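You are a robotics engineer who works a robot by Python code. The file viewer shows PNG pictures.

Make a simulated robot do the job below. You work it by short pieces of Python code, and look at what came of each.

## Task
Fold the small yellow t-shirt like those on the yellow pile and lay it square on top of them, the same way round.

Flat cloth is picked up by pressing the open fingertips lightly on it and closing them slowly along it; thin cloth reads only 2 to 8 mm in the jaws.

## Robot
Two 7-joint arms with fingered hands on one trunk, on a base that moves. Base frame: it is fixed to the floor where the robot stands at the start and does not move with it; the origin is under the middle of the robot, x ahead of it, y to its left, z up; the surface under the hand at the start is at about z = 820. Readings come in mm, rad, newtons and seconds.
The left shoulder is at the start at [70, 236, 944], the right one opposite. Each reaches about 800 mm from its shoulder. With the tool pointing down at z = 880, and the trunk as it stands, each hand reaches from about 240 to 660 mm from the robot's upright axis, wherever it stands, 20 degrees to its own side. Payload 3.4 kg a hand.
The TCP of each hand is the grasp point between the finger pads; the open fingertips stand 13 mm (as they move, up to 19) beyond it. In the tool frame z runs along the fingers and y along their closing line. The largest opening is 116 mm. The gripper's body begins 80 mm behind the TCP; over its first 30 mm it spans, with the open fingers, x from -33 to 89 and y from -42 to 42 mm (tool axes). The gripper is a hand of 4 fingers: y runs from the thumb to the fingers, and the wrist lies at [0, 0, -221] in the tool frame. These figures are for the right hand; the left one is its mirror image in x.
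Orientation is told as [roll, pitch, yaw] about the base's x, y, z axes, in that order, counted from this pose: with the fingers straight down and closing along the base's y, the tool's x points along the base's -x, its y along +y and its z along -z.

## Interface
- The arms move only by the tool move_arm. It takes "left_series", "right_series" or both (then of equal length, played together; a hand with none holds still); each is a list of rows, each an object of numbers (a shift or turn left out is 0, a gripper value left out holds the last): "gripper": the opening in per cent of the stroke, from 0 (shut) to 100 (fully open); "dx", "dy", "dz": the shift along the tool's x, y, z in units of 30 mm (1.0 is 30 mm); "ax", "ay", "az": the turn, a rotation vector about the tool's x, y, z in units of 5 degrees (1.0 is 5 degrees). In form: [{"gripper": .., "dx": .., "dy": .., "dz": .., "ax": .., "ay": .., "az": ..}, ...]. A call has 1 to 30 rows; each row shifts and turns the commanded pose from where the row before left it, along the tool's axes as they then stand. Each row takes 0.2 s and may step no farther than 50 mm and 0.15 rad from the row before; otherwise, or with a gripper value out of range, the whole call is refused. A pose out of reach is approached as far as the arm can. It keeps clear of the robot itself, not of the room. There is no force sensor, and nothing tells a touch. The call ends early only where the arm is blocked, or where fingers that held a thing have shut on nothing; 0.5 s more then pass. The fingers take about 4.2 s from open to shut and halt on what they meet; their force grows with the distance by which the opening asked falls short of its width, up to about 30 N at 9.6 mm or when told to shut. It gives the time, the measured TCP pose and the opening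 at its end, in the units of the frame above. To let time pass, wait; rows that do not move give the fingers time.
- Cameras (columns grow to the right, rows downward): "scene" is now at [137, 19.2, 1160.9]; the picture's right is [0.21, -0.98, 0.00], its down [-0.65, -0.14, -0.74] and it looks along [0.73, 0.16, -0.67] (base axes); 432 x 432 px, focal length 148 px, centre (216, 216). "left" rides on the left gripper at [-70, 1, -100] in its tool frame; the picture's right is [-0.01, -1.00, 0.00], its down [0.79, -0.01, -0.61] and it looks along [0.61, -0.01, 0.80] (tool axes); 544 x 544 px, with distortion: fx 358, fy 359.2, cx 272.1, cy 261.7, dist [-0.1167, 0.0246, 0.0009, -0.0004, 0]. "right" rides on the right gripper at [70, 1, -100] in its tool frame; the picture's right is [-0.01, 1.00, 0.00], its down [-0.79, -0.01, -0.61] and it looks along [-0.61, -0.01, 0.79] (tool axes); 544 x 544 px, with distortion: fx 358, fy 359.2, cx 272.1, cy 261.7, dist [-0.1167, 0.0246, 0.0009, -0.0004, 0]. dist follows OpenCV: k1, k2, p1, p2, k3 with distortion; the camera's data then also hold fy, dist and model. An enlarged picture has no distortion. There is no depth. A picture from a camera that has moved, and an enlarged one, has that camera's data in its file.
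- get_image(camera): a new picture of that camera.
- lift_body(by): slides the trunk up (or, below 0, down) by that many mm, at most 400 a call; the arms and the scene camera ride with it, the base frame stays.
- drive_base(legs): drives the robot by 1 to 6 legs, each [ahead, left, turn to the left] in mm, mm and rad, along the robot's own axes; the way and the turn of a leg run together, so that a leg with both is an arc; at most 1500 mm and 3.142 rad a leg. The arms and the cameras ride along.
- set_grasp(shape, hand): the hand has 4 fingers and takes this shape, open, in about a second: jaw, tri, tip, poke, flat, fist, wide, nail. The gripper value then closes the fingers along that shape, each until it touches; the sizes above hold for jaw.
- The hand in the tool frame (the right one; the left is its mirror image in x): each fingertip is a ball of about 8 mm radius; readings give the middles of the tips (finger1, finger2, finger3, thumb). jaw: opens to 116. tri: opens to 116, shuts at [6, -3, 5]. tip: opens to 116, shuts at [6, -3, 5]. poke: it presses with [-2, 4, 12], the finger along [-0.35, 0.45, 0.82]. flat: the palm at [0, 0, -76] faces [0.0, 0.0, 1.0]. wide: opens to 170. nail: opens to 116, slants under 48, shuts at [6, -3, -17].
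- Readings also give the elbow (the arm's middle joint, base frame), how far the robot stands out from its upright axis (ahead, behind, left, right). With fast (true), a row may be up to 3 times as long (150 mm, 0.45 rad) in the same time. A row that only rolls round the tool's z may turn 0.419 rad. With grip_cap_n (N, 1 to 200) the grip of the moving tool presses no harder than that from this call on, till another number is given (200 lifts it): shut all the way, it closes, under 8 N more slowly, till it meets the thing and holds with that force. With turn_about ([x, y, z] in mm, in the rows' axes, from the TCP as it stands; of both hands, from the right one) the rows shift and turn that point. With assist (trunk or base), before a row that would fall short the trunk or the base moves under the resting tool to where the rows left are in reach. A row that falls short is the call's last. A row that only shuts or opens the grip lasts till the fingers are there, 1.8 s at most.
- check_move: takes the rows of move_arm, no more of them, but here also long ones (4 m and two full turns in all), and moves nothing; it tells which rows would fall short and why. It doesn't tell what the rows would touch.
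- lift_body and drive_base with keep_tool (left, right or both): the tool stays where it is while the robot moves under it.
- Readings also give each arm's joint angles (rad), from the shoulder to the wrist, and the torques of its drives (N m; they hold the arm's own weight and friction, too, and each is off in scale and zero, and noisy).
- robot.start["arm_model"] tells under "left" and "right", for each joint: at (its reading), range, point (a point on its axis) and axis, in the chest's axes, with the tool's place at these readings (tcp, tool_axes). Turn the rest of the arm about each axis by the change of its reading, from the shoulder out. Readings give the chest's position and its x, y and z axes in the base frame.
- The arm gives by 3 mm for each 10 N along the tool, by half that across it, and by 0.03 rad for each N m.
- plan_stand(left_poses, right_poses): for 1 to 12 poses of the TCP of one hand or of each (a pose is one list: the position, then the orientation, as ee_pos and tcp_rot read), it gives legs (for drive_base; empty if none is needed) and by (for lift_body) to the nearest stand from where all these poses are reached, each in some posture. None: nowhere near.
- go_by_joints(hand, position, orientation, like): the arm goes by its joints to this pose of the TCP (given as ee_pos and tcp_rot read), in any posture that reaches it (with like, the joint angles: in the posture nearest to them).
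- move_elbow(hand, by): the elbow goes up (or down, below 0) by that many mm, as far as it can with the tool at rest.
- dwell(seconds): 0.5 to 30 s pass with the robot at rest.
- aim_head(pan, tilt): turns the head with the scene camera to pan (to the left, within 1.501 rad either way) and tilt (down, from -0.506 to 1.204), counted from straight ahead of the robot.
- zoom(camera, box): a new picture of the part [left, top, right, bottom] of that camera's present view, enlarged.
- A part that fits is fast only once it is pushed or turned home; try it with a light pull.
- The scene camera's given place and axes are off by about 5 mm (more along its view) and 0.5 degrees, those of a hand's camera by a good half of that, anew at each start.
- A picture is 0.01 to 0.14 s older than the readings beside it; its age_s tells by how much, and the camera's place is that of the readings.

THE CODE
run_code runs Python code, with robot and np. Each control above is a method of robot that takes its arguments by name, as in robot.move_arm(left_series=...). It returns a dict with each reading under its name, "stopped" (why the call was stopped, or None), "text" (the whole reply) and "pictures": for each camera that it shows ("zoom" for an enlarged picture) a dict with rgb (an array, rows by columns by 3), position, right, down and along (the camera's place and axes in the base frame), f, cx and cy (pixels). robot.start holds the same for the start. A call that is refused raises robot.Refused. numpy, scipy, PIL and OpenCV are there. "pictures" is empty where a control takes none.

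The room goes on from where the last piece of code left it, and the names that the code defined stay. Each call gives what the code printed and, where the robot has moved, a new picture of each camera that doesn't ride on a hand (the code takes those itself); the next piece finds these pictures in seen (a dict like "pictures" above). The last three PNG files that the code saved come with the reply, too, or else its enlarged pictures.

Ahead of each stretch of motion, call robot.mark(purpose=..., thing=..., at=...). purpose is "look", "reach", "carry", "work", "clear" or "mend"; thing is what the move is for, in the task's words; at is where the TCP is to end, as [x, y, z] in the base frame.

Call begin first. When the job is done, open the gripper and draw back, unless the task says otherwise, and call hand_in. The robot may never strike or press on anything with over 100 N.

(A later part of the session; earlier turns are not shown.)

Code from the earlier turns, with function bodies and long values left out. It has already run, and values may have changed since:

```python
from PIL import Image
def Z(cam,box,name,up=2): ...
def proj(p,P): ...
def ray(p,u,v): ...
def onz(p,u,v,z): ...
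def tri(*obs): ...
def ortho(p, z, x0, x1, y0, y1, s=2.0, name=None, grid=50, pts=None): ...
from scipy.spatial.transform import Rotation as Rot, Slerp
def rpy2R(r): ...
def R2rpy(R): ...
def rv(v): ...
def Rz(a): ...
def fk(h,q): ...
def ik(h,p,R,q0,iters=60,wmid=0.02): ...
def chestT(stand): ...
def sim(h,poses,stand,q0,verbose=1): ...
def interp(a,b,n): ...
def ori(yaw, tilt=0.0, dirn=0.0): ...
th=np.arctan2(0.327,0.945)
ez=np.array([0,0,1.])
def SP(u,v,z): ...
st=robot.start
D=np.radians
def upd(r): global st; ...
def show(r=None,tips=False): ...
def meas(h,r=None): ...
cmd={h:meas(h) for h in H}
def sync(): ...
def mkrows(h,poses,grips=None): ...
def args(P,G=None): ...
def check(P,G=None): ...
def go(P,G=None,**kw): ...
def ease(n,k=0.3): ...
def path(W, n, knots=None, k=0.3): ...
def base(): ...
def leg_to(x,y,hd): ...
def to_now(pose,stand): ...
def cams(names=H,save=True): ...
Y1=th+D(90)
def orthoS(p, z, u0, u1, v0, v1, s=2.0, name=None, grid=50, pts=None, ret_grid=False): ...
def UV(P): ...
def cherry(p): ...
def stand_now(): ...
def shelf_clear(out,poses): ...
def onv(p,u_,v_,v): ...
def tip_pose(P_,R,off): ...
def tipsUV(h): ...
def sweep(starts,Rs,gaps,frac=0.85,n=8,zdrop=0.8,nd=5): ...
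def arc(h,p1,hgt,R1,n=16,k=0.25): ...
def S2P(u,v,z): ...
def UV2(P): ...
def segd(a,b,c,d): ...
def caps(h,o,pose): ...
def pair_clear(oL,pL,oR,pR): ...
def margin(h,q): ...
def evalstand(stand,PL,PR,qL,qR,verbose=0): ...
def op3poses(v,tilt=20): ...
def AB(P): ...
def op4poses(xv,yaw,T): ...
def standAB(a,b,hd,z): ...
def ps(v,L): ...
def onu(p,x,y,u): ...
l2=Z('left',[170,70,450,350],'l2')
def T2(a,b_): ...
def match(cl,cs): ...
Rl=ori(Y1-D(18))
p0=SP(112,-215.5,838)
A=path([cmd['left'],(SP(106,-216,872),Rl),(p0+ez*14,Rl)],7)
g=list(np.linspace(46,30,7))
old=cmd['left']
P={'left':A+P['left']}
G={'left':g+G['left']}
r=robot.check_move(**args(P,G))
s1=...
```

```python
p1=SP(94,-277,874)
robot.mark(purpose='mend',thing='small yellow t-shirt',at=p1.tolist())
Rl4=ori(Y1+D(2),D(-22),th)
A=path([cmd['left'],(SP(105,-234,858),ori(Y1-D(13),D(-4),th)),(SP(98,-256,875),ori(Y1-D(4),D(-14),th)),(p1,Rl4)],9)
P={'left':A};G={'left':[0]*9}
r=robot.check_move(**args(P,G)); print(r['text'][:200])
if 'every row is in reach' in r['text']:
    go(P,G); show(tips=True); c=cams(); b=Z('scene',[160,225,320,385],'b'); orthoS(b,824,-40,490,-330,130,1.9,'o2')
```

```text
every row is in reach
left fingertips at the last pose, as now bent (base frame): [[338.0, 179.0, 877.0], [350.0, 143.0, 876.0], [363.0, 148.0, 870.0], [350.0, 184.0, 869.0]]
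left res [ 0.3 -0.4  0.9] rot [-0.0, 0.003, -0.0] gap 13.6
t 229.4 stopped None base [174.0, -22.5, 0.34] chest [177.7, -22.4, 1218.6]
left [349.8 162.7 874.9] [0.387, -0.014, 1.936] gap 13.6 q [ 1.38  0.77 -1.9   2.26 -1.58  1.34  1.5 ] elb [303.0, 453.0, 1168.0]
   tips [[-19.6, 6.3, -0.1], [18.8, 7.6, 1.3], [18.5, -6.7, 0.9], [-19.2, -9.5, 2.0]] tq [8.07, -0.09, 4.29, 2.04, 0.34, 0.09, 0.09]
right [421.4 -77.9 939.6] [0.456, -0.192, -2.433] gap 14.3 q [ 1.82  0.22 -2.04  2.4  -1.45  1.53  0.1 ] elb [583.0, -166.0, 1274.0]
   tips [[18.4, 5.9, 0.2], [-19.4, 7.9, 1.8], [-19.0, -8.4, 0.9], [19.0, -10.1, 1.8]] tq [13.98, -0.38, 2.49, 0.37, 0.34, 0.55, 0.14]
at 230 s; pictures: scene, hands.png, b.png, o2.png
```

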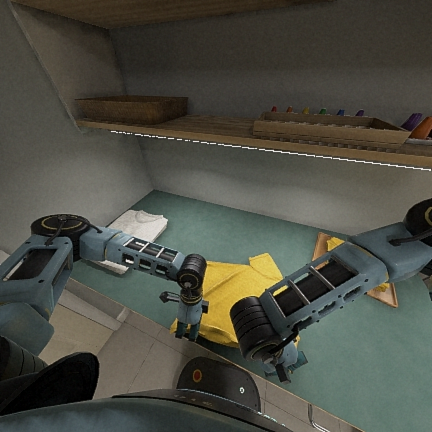

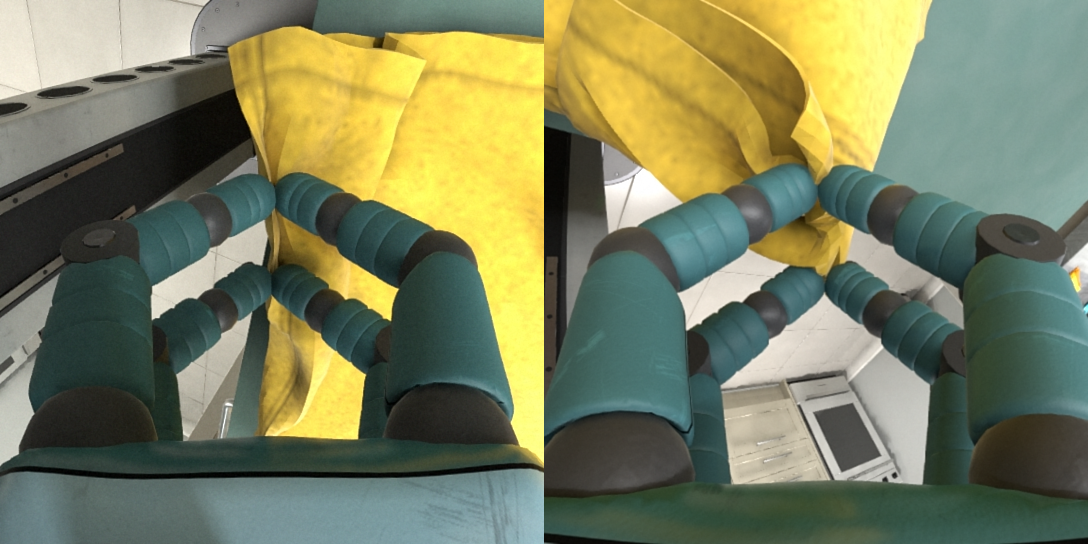

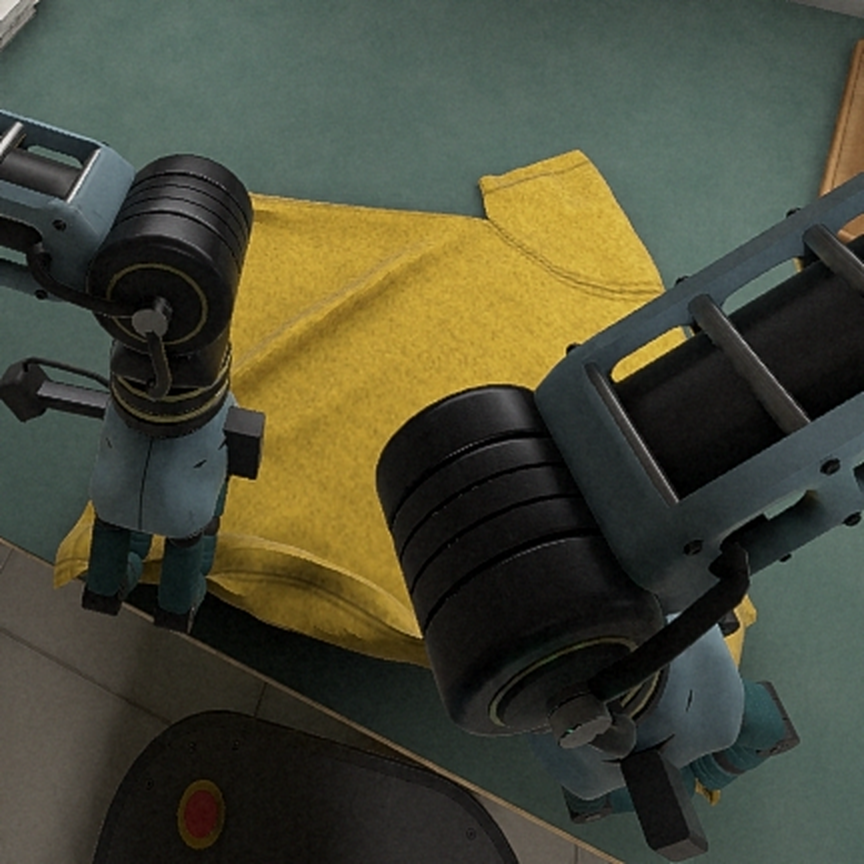

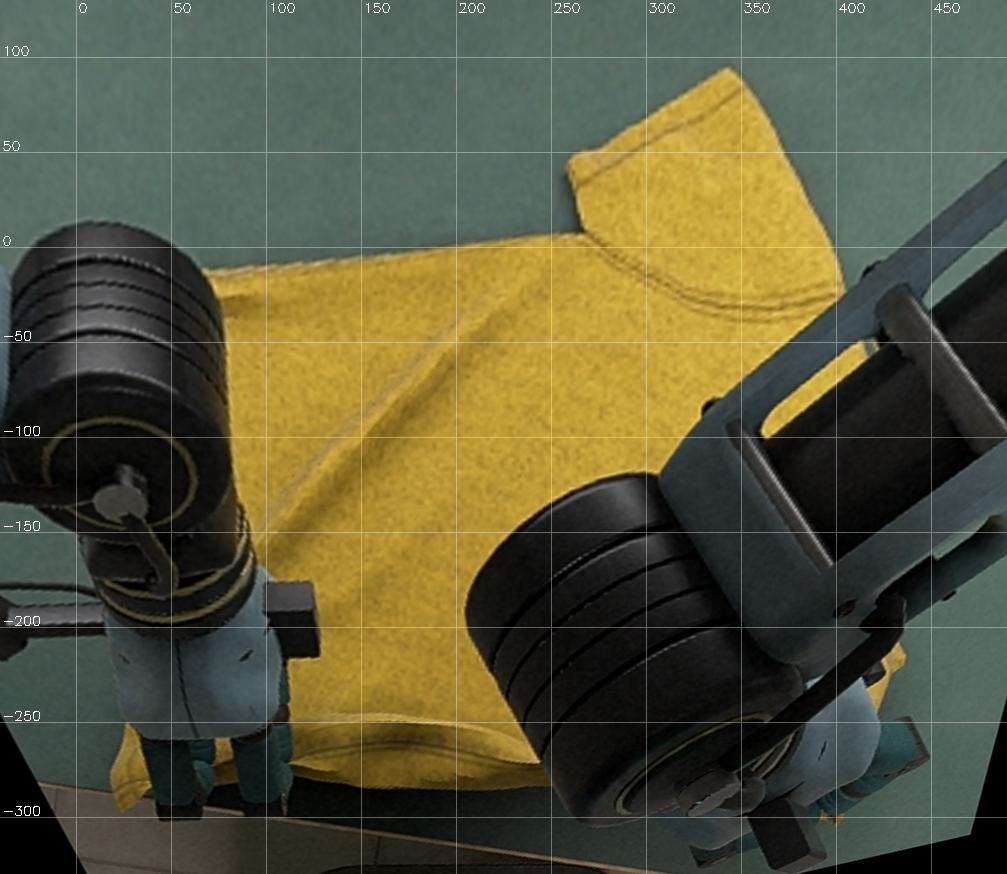

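```python
l1=Z('left',[210,0,470,260],'l1')
l2=Z('left',[180,250,400,470],'l2')
r1=Z('right',[0,0,420,420],'r1')
```

```text
at 236 s; pictures: l1.png, l2.png, r1.png
```

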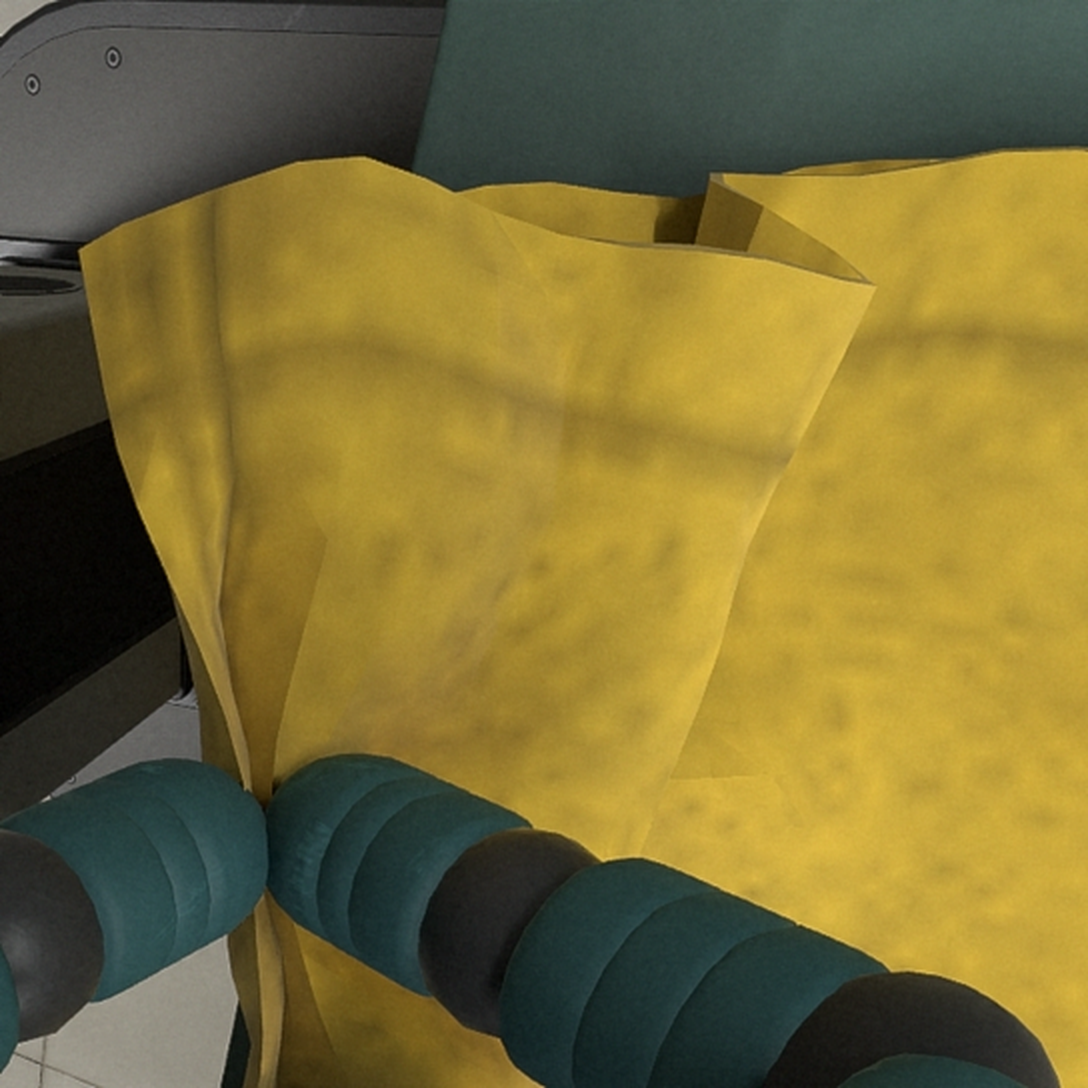

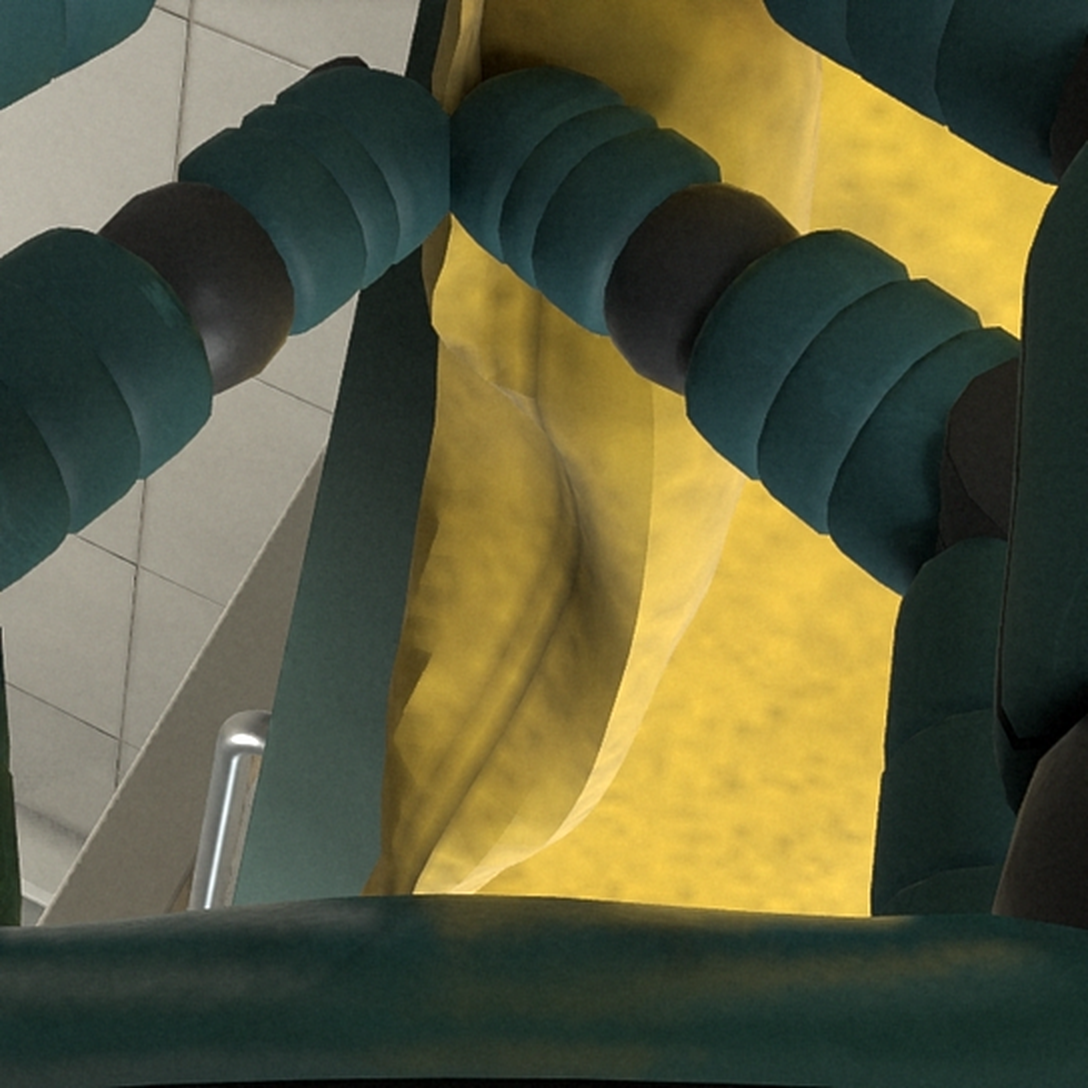

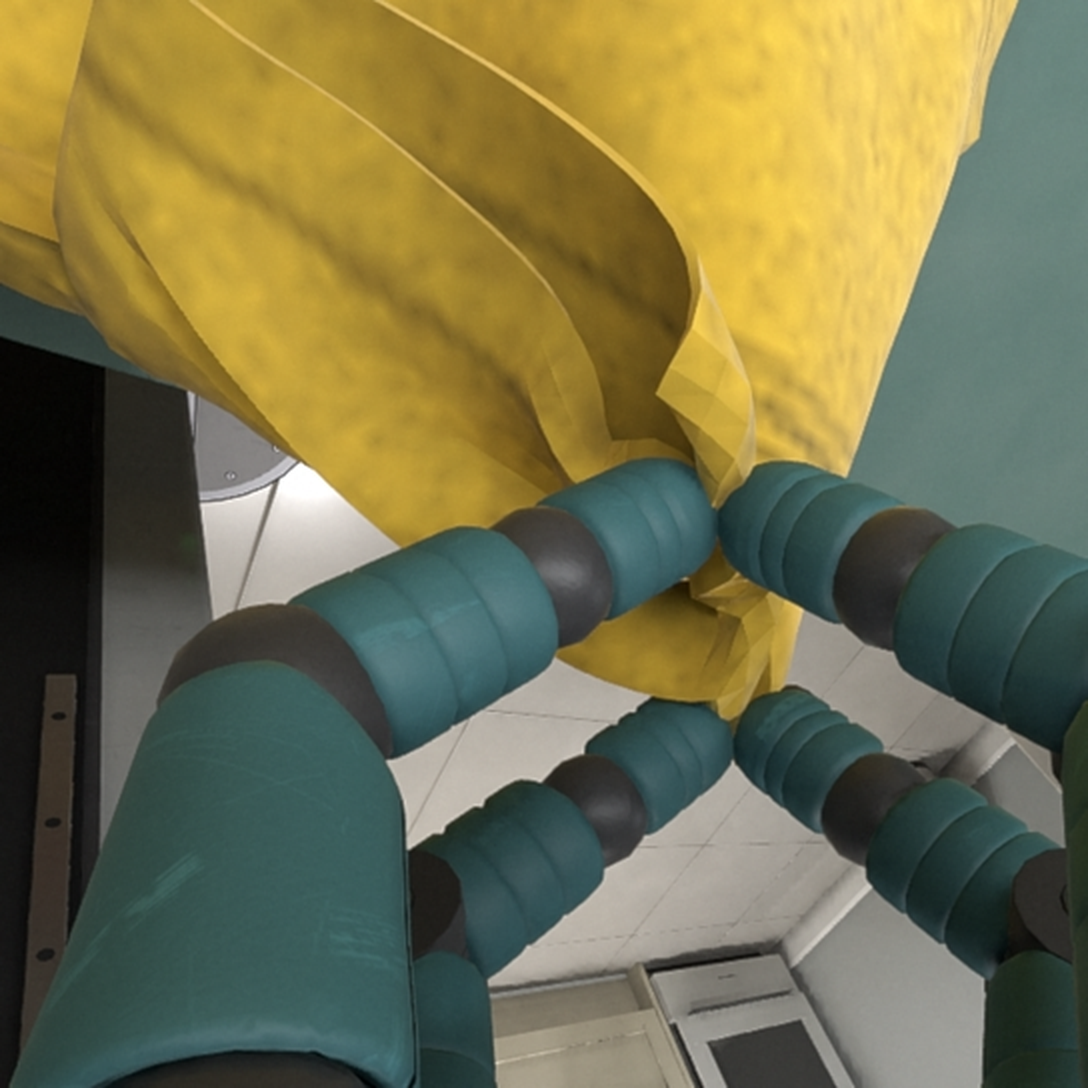

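```python
pl=SP(90,-229,852); pr=SP(361,-136,864)
robot.mark(purpose='work',thing='small yellow t-shirt',at=pr.tolist())
Rl5=ori(Y1+D(5),D(-22),th+D(5)); Rr5=ori(th+D(216),D(20),th+D(126))
sl=Slerp([0,1],Rot.from_matrix([cmd['right'][1],Rr5]))
n=14
P={'left':path([cmd['left'],(SP(93,-267,881),Rl4),(SP(91,-246,873),Rl5),(pl,Rl5)],n,knots=[0,1,2,3]),
   'right':path([cmd['right'],(SP(351,-245,946),sl(0.35).as_matrix()),(SP(357,-185,922),sl(0.7).as_matrix()),(pr,Rr5)],n,knots=[0,1,2,3])}
G={'left':[0]*n,'right':[0]*n}
r=robot.check_move(**args(P,G)); print(r['text'][:300])
if 'every row is in reach' in r['text']:
    go(P,G); show(tips=True); c=cams(); b=Z('scene',[160,215,340,395],'b'); orthoS(b,826,-40,490,-330,130,1.9,'o2')
```

```text
every row is in reach
left fingertips at the last pose, as now bent (base frame): [[381.0, 197.0, 855.0], [395.0, 162.0, 854.0], [407.0, 167.0, 849.0], [393.0, 203.0, 847.0]]
right fingertips at the last pose, as now bent (base frame): [[586.0, -31.0, 862.0], [565.0, -63.0, 859.0], [553.0, -54.0, 86
left res [ 0.4 -1.3  0.7] rot [0.001, 0.006, -0.007] gap 13.6
right res [ 0.3 -1.  -0.7] rot [-0.0, -0.0, 0.002] gap 14.0
t 239.5 stopped None base [174.0, -22.5, 0.34] chest [178.2, -23.2, 1217.6]
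left [393.9 181.3 852.7] [0.389, -0.003, 1.984] gap 13.6 q [ 1.35  0.75 -1.87  2.07 -1.55  1.32  1.36] elb [305.0, 450.0, 1161.0]
   tips [[-19.6, 6.3, -0.1], [18.8, 7.6, 1.3], [18.5, -6.7, 0.9], [-19.2, -9.5, 2.0]] tq [9.04, 0.76, 4.45, 2.26, 0.23, -0.03, 0.02]
right [570.3 -44.1 863.3] [-0.349, 0.0, -2.178] gap 14.0 q [ 1.6   0.92 -2.08  1.97 -1.38  0.99 -1.29] elb [563.0, -352.0, 1210.0]
   tips [[18.9, 5.2, -0.4], [-18.8, 6.4, 0.7], [-18.9, -8.3, 2.1], [19.0, -10.1, 1.8]] tq [16.28, -0.82, 3.86, 0.73, 0.28, 0.0, 0.14]
at 240 s; pictures: scene, hands.png, b.png, o2.png
```

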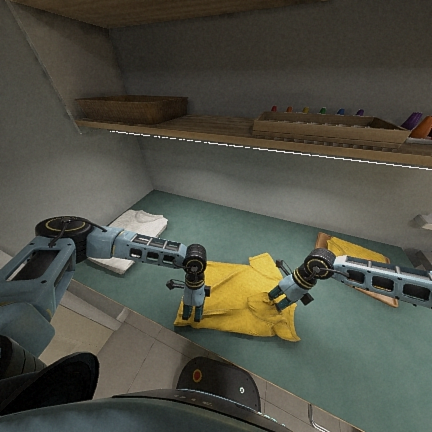

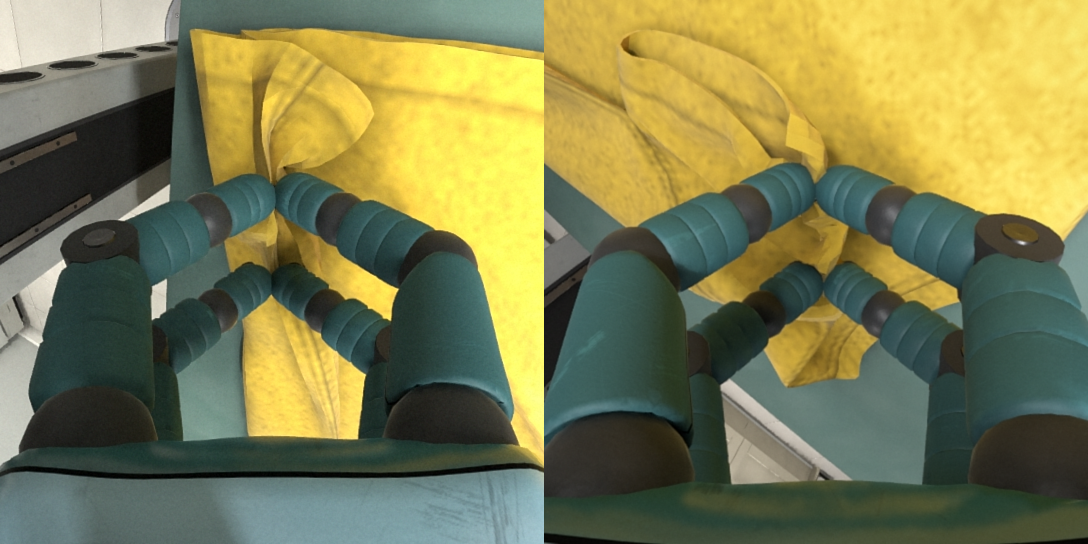

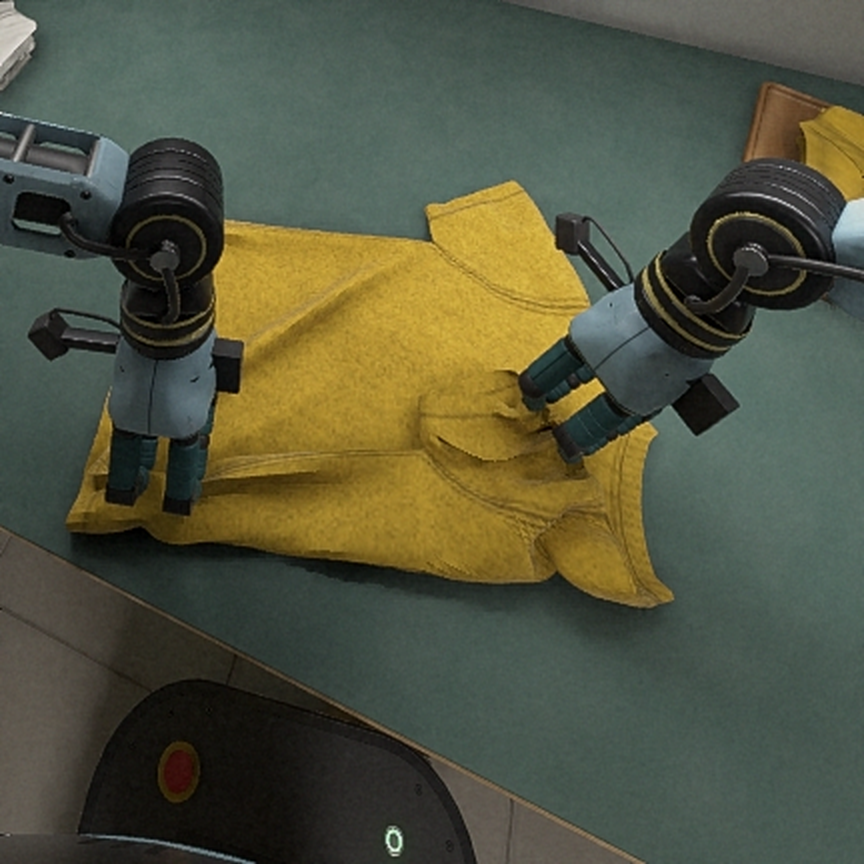

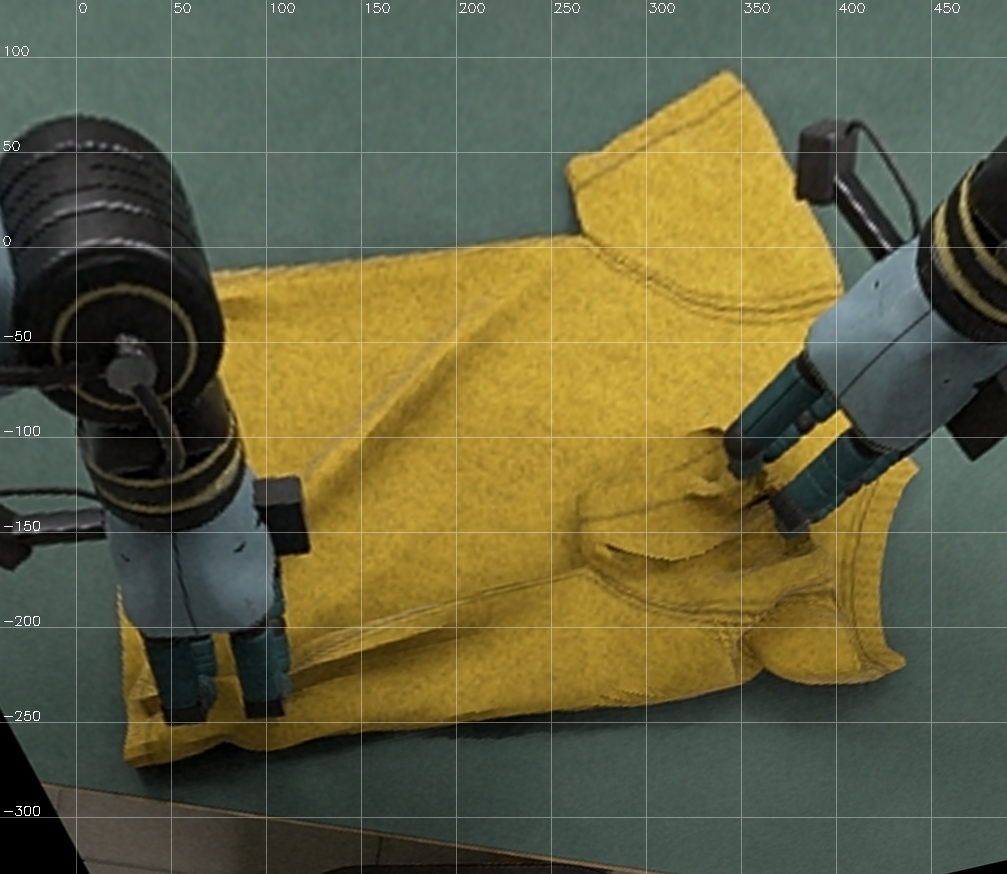

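```python
pl=SP(93,-275,874); pr=SP(384,-296,905)
robot.mark(purpose='mend',thing='small yellow t-shirt',at=pr.tolist())
Rr6=ori(th+D(212),D(30),th+D(172))
sl=Slerp([0,1],Rot.from_matrix([cmd['right'][1],Rr6]))
n=13
P={'left':path([cmd['left'],(SP(91,-244,870),Rl5),(SP(92,-262,878),Rl5),(pl,Rl5)],n,knots=[0,1,2,3]),
   'right':path([cmd['right'],(SP(374,-185,905),sl(0.3).as_matrix()),(SP(383,-245,922),sl(0.7).as_matrix()),(pr,Rr6)],n,knots=[0,1,2,3])}
G={'left':[0]*n,'right':[0]*n}
print([round(np.linalg.norm(a[0]-b_[0])) for a,b_ in zip(P['left'],P['right'])])
r=robot.check_move(**args(P,G)); print(r['text'][:600])
if 'every row is in reach' in r['text']:
    go(P,G); show(tips=True); c=cams(); b=Z('scene',[160,215,340,395],'b'); orthoS(b,826,-40,490,-330,130,1.9,'o2')
```

```text
[287, 288, 289, 290, 291, 293, 294, 295, 295, 295, 294, 294, 293]
every row is in reach
left fingertips at the last pose, as now bent (base frame): [[338.0, 180.0, 877.0], [352.0, 144.0, 876.0], [364.0, 150.0, 871.0], [350.0, 185.0, 869.0]]
right fingertips at the last pose, as now bent (base frame): [[440.0, -106.0, 896.0], [421.0, -136.0, 909.0], [410.0, -127.0, 913.0], [429.0, -97.0, 899.0]]
left res [-0.2 -0.6  0.8] rot [0.001, 0.006, -0.007] gap 13.6
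right res [ 0.5 -0.5 -0.6] rot [0.003, -0.003, -0.001] gap 14.0
t 243.7 stopped None base [174.1, -22.5, 0.34] chest [177.8, -23.3, 1217.4]
left [350.8 164.1 874.8] [0.389, -0.003, 1.984] gap 13.6 q [ 1.38  0.8  -1.9   2.27 -1.58  1.32  1.51] elb [296.0, 458.0, 1169.0]
   tips [[-19.6, 6.3, -0.1], [18.8, 7.6, 1.3], [18.5, -6.7, 0.9], [-19.2, -9.5, 2.0]] tq [8.08, -0.05, 4.3, 2.38, 0.28, 0.06, 0.09]
right [ 426.8 -117.7  904.4] [-0.354, -0.389, -2.18] gap 14.0 q [ 1.69  1.02 -2.17  2.36 -1.34  1.25 -0.93] elb [549.0, -376.0, 1221.0]
   tips [[18.9, 5.2, -0.4], [-18.8, 6.4, 0.7], [-18.9, -8.3, 2.1], [19.0, -10.1, 1.8]] tq [11.46, -0.84, 2.32, 1.49, 0.48, 0.26, 0.14]
at 245 s; pictures: scene, hands.png, b.png, o2.png
```

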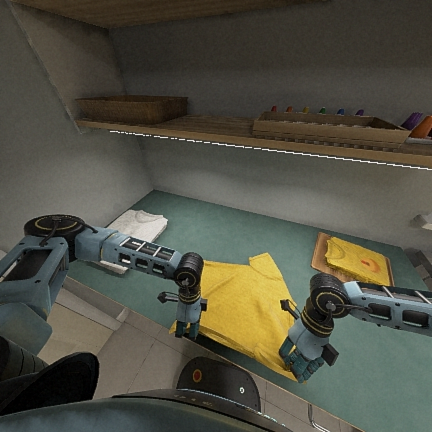

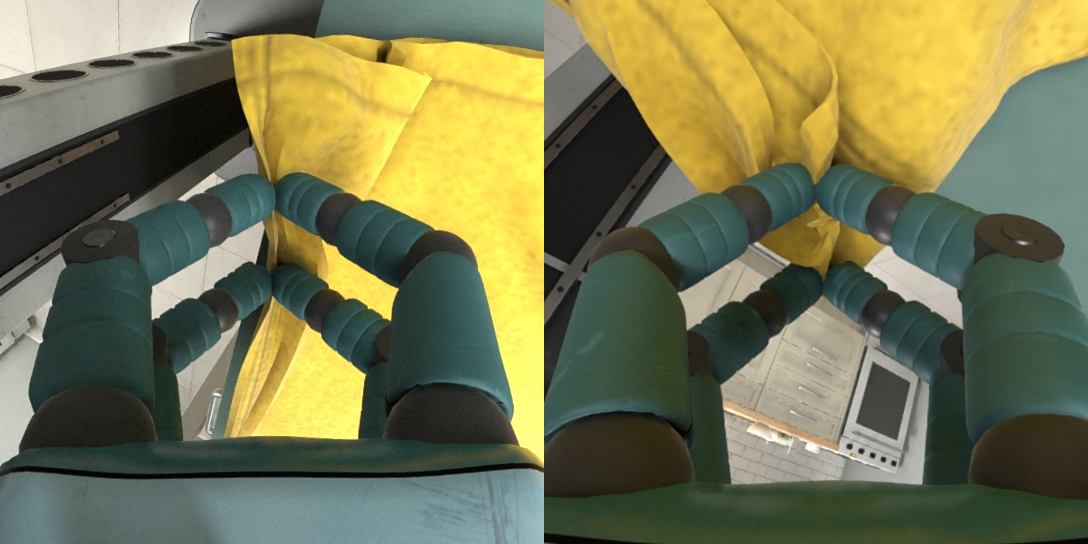

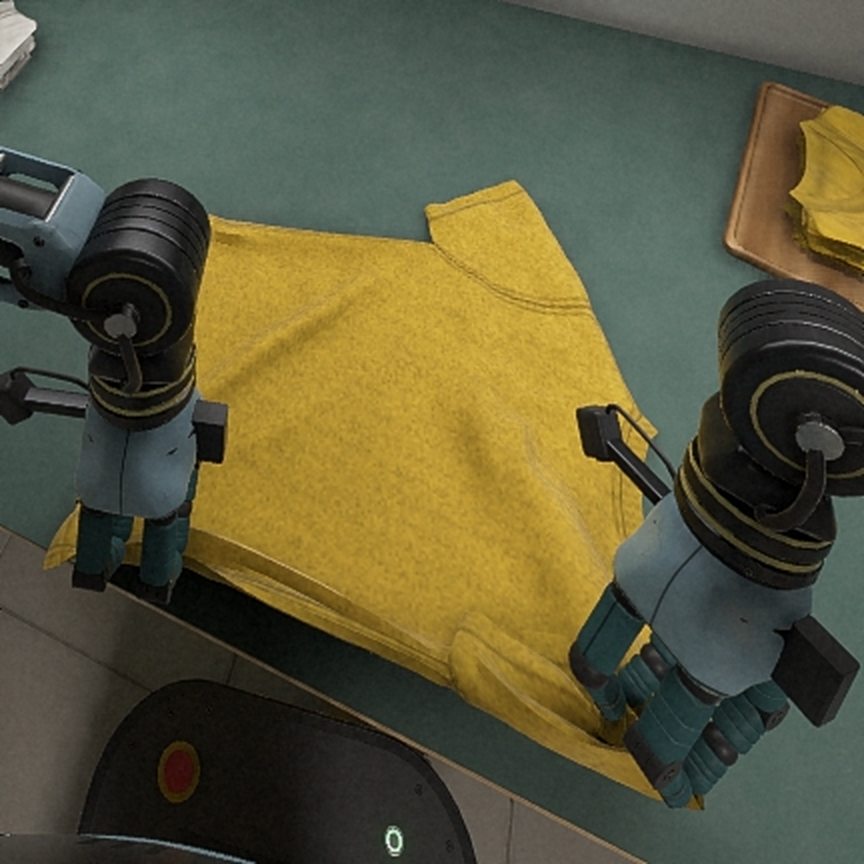

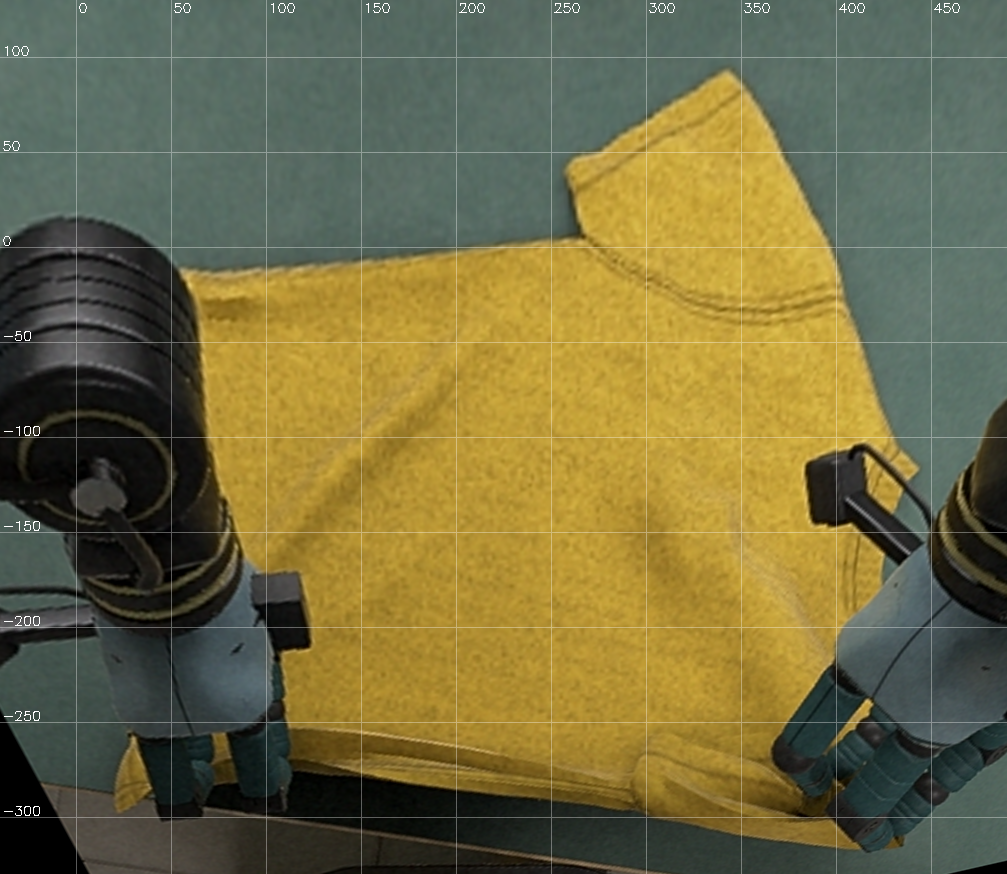

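```python
pl=SP(90,-233,851); pr=SP(372,-166,860)
robot.mark(purpose='work',thing='small yellow t-shirt',at=pr.tolist())
Rr5=ori(th+D(211),D(20),th+D(125))
sl=Slerp([0,1],Rot.from_matrix([cmd['right'][1],Rr5]))
n=12
P={'left':path([cmd['left'],(SP(92,-263,878),Rl5),(SP(91,-246,870),Rl5),(pl,Rl5)],n,knots=[0,1,2,3]),
   'right':path([cmd['right'],(SP(381,-250,917),sl(0.3).as_matrix()),(SP(377,-200,901),sl(0.7).as_matrix()),(pr,Rr5)],n,knots=[0,1,2,3])}
G={'left':[0]*n,'right':[0]*n}
r=robot.check_move(**args(P,G)); print(r['text'][:100])
if 'every row is in reach' in r['text']:
    go(P,G); show(tips=True); c=cams(); b=Z('scene',[160,215,340,395],'b'); orthoS(b,826,-40,490,-330,130,1.9,'o2')
```

```text
every row is in reach
left fingertips at the last pose, as now bent (base frame): [[377.0, 196.0, 85
left res [ 0.1 -0.5  0.4] rot [0.001, 0.006, -0.007] gap 13.6
right res [ 0.3 -0.7  0.1] rot [0.002, 0.002, 0.005] gap 14.0
t 247.5 stopped None base [174.0, -22.5, 0.34] chest [178.2, -23.3, 1218.5]
left [389.8 180.8 851.4] [0.389, -0.003, 1.984] gap 13.6 q [ 1.35  0.76 -1.89  2.08 -1.55  1.31  1.37] elb [305.0, 451.0, 1163.0]
   tips [[-19.6, 6.3, -0.1], [18.8, 7.6, 1.3], [18.5, -6.7, 0.9], [-19.2, -9.5, 2.0]] tq [8.82, -0.02, 4.58, 2.01, 0.22, 0.0, 0.08]
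right [545.6 -64.  860.1] [-0.351, -0.023, -2.258] gap 14.0 q [ 1.6   1.01 -2.12  2.09 -1.46  0.96 -1.17] elb [549.0, -374.0, 1209.0]
   tips [[18.9, 5.2, -0.4], [-18.8, 6.4, 0.7], [-18.9, -8.3, 2.1], [19.0, -10.1, 1.8]] tq [13.67, -0.58, 3.4, 0.95, 0.23, -0.03, 0.11]
at 249 s; pictures: scene, hands.png, b.png, o2.png
```

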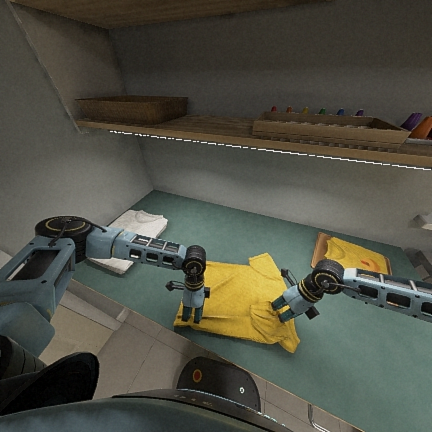

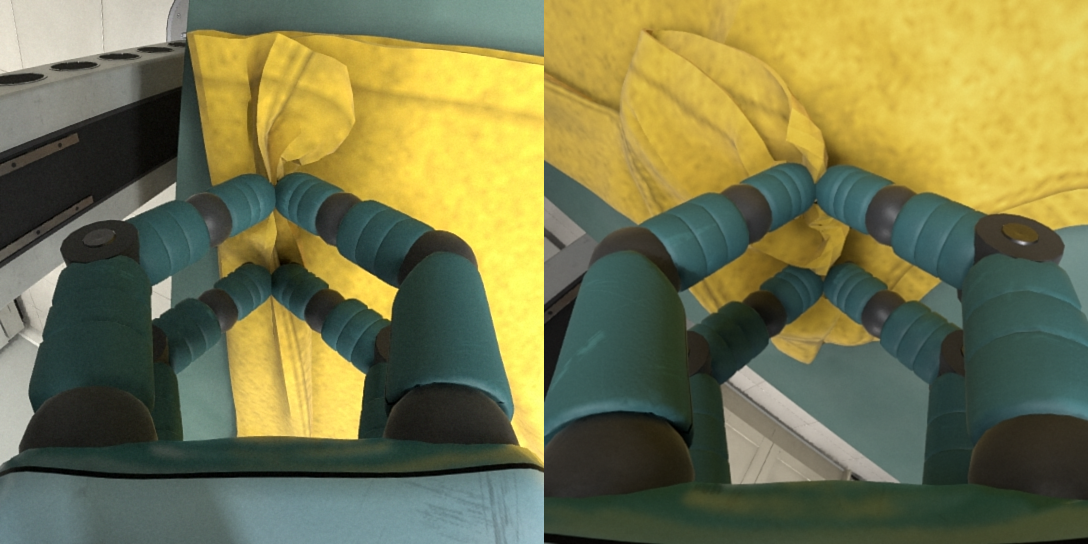

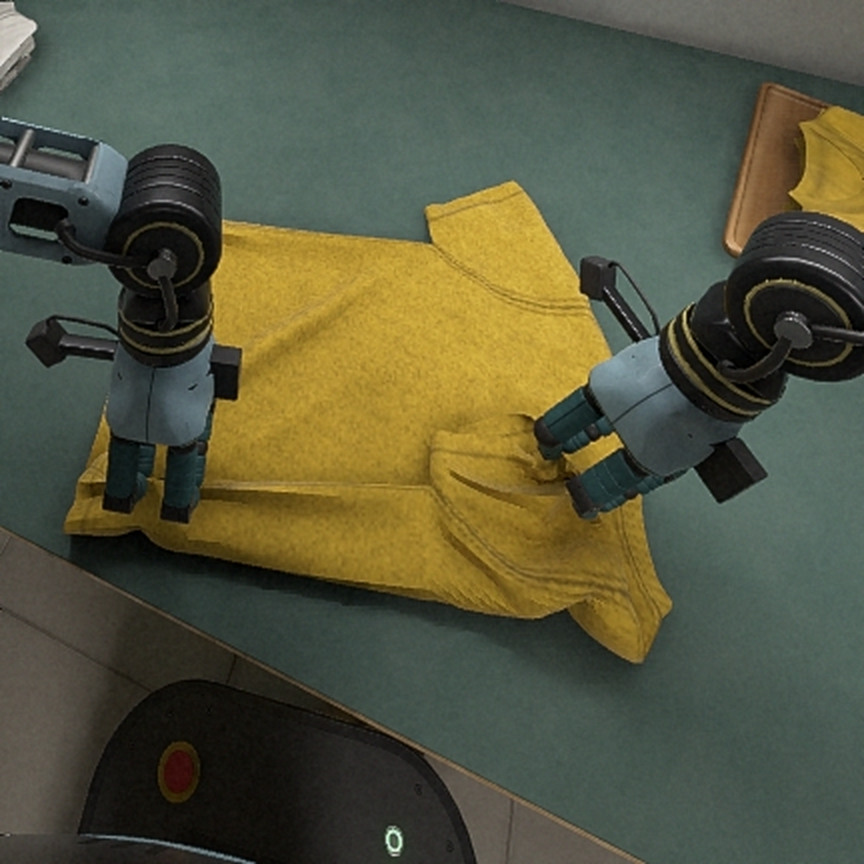

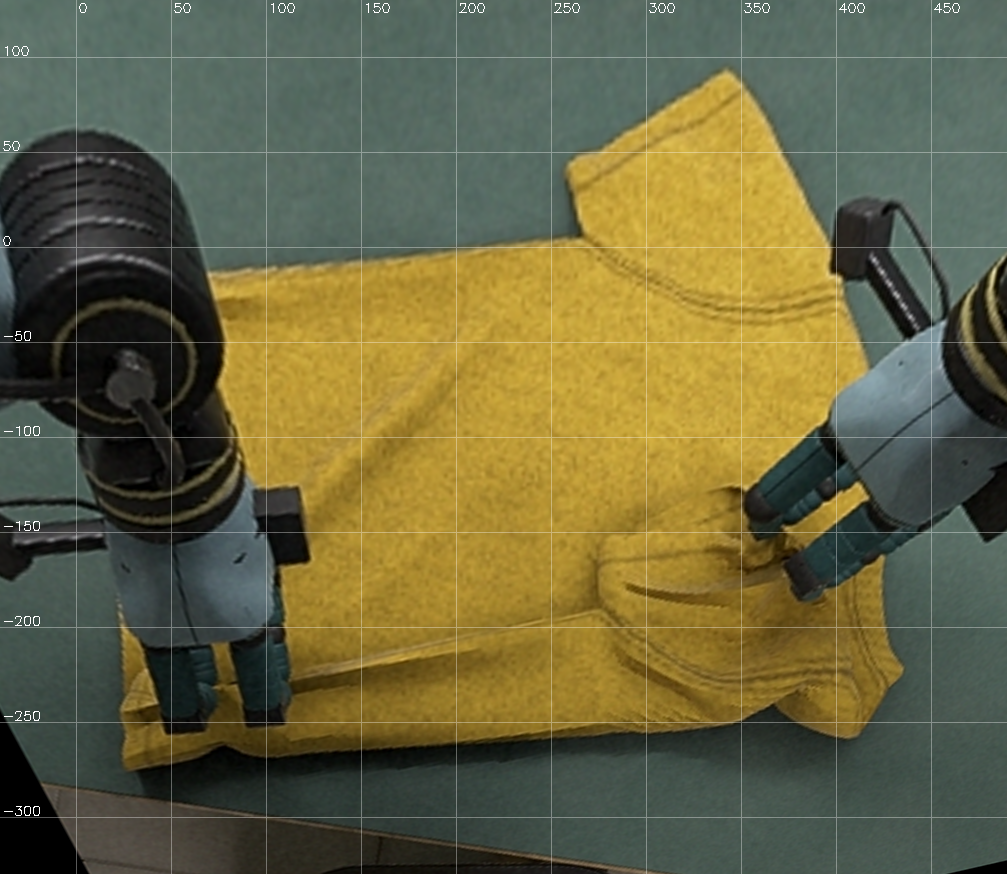

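```python
for h in ('left','right'):
    m=robot.start['arm_model'][h]
    js=m['joints'] if isinstance(m,dict) and 'joints' in m else m
    try:
        print(h,[j['range'] for j in js])
    except Exception as e:
        print(h,m)
l1=Z('left',[180,0,400,220],'l1')
r1=Z('right',[40,0,400,360],'r1')
```

```text
left {'at': [2.84785, 0.76707, -2.09614, 1.65981, -0.67928, 1.94622, -0.74683], 'range': [[-1.15192, 2.96706], [-0.40143, 2.56563], [-2.56563, 2.56563], [0.03491, 2.51327], [-2.86234, 2.86234], [-2.00713, 2.00713], [-3.00197, 3.00197]], 'point': [[67.9, 168.6, 0.3], [67.9, 235.5, 0.4], [84.8, 292.4, 57.0], [143.2, 407.3, 201.4], [212.1, 359.3, 257.9], [342.5, 218.5, 333.8], [342.7, 218.5, 278.8]], 'axis': [[0.0, -1.0, -0.0006], [-0.9578, -0.0002, 0.2874], [-0.2069, -0.6936, -0.69], [0.7286, 0.3614, -0.5818], [-0.6319, 0.6823, -0.3675], [0.7329, 0.6804, 0.0031], [-0.003, -0.0014, 1.0]], 'slides': [False, False, False, False, False, False, False], 'tcp': [343.2, 218.8, 112.4], 'tool_axes': [[-1.0, -0.0015, -0.003], [-0.0015, 1.0, 0.0013], [0.003, 0.0014, -1.0]]}
right {'at': [2.5323, 0.14032, -2.12407, 0.79273, -0.64979, 2.00922, 2.15775], 'range': [[-1.15192, 2.96706], [-0.40143, 2.56563], [-2.56563, 2.56563], [0.03491, 2.51327], [-2.86234, 2.86234], [-2.00713, 2.00713], [-3.00197, 3.00197]], 'point': [[67.9, -169.8, 0.1], [67.9, -236.7, 0.1], [114.2, -248.2, 66.8], [236.7, -250.9, 216.7], [311.2, -222.1, 278.9], [466.4, -118.5, 367.1], [466.6, -118.5, 312.1]], 'axis': [[0.0, -1.0, -0.0006], [0.8213, 0.0004, -0.5704], [0.5648, -0.1404, 0.8132], [-0.6569, 0.5199, 0.5461], [0.7522, 0.5016, 0.4273], [-0.5543, 0.8323, -0.0012], [0.0033, 0.0008, -1.0]], 'slides': [False, False, False, False, False, False, False], 'tcp': [467.2, -118.4, 145.7], 'tool_axes': [[-1.0, -0.0005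, -0.0033], [-0.0005, 1.0, 0.0008], [0.0033, 0.0008, -1.0]]}
at 253 s; pictures: l1.png, r1.png
```

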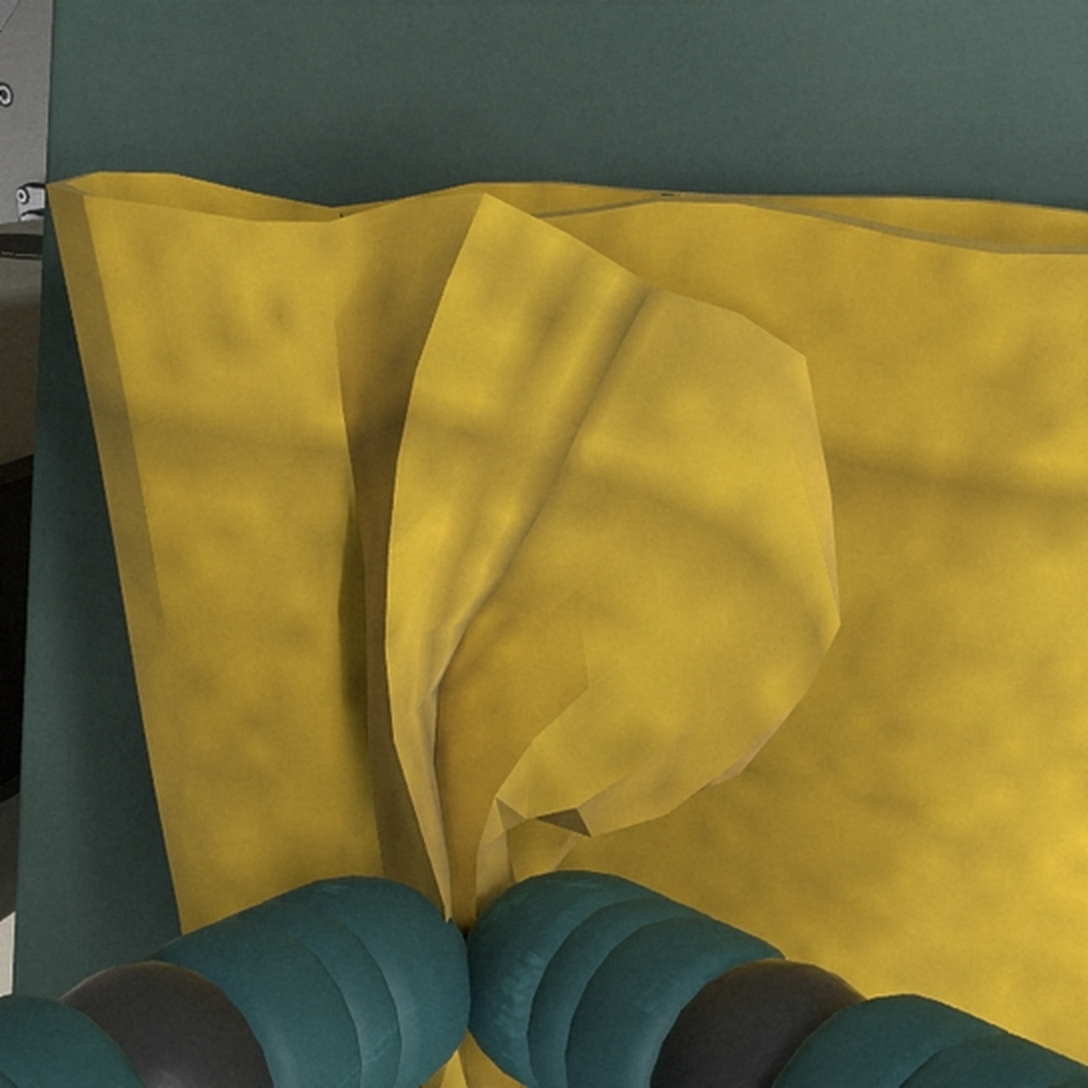

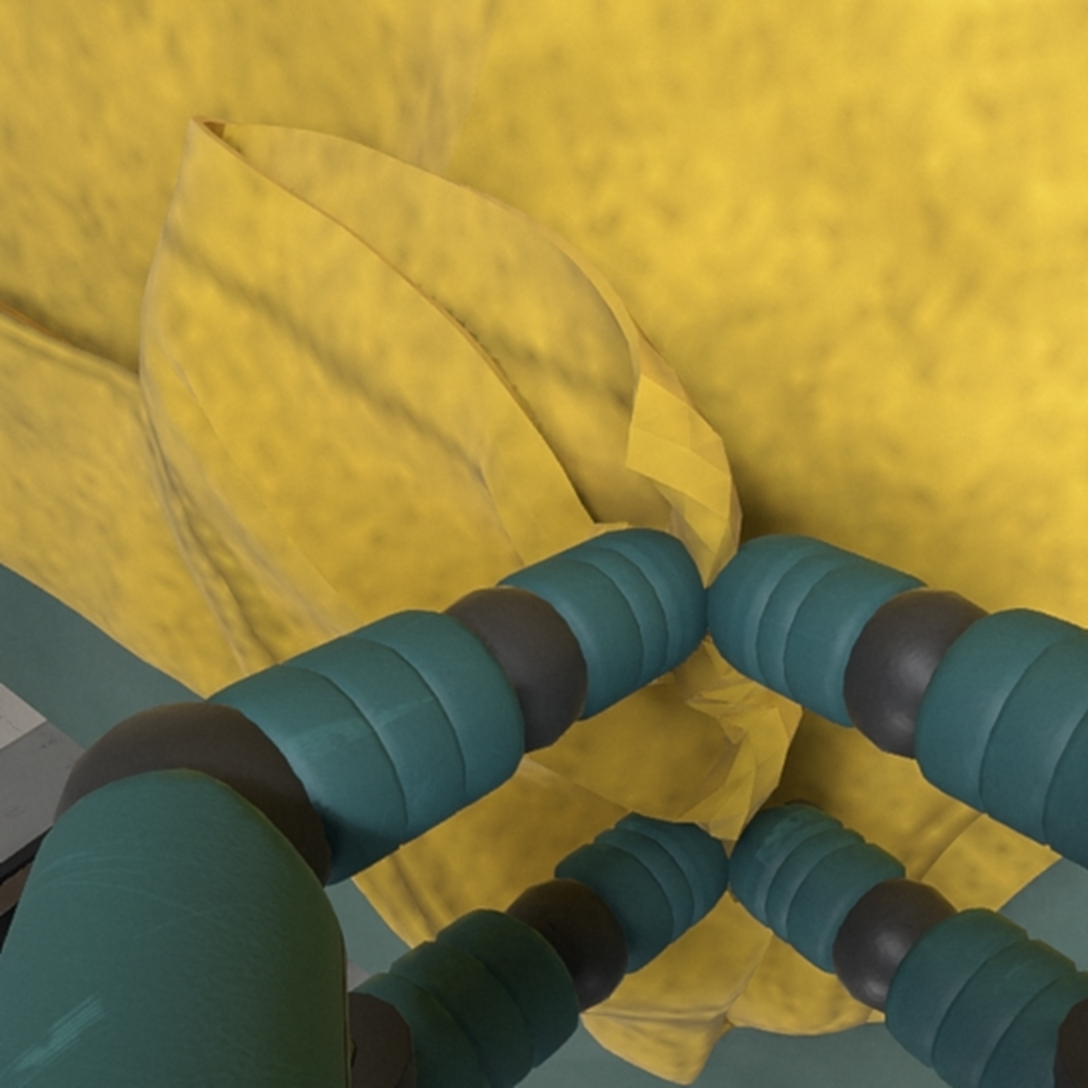

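```python
hl=SP(52,-32,888); hr=SP(357,46,892)
Rlf=ori(Y1+D(4)); Rrf=ori(th+D(204))
# feasibility of the twist-free far fold for the right hand
stn=stand_now()
qR=np.array(st['right_joint_angles']) if 'right_joint_angles' in st else None
print([k for k in st.keys() if 'joint' in k])
```

```text
['left_joint angles', 'left_joint torques', 'right_joint angles', 'right_joint torques', "left joints allow a turn about the tool's z of", "right joints allow a turn about the tool's z of"]
at 253 s; pictures: none, as the robot has not moved
```

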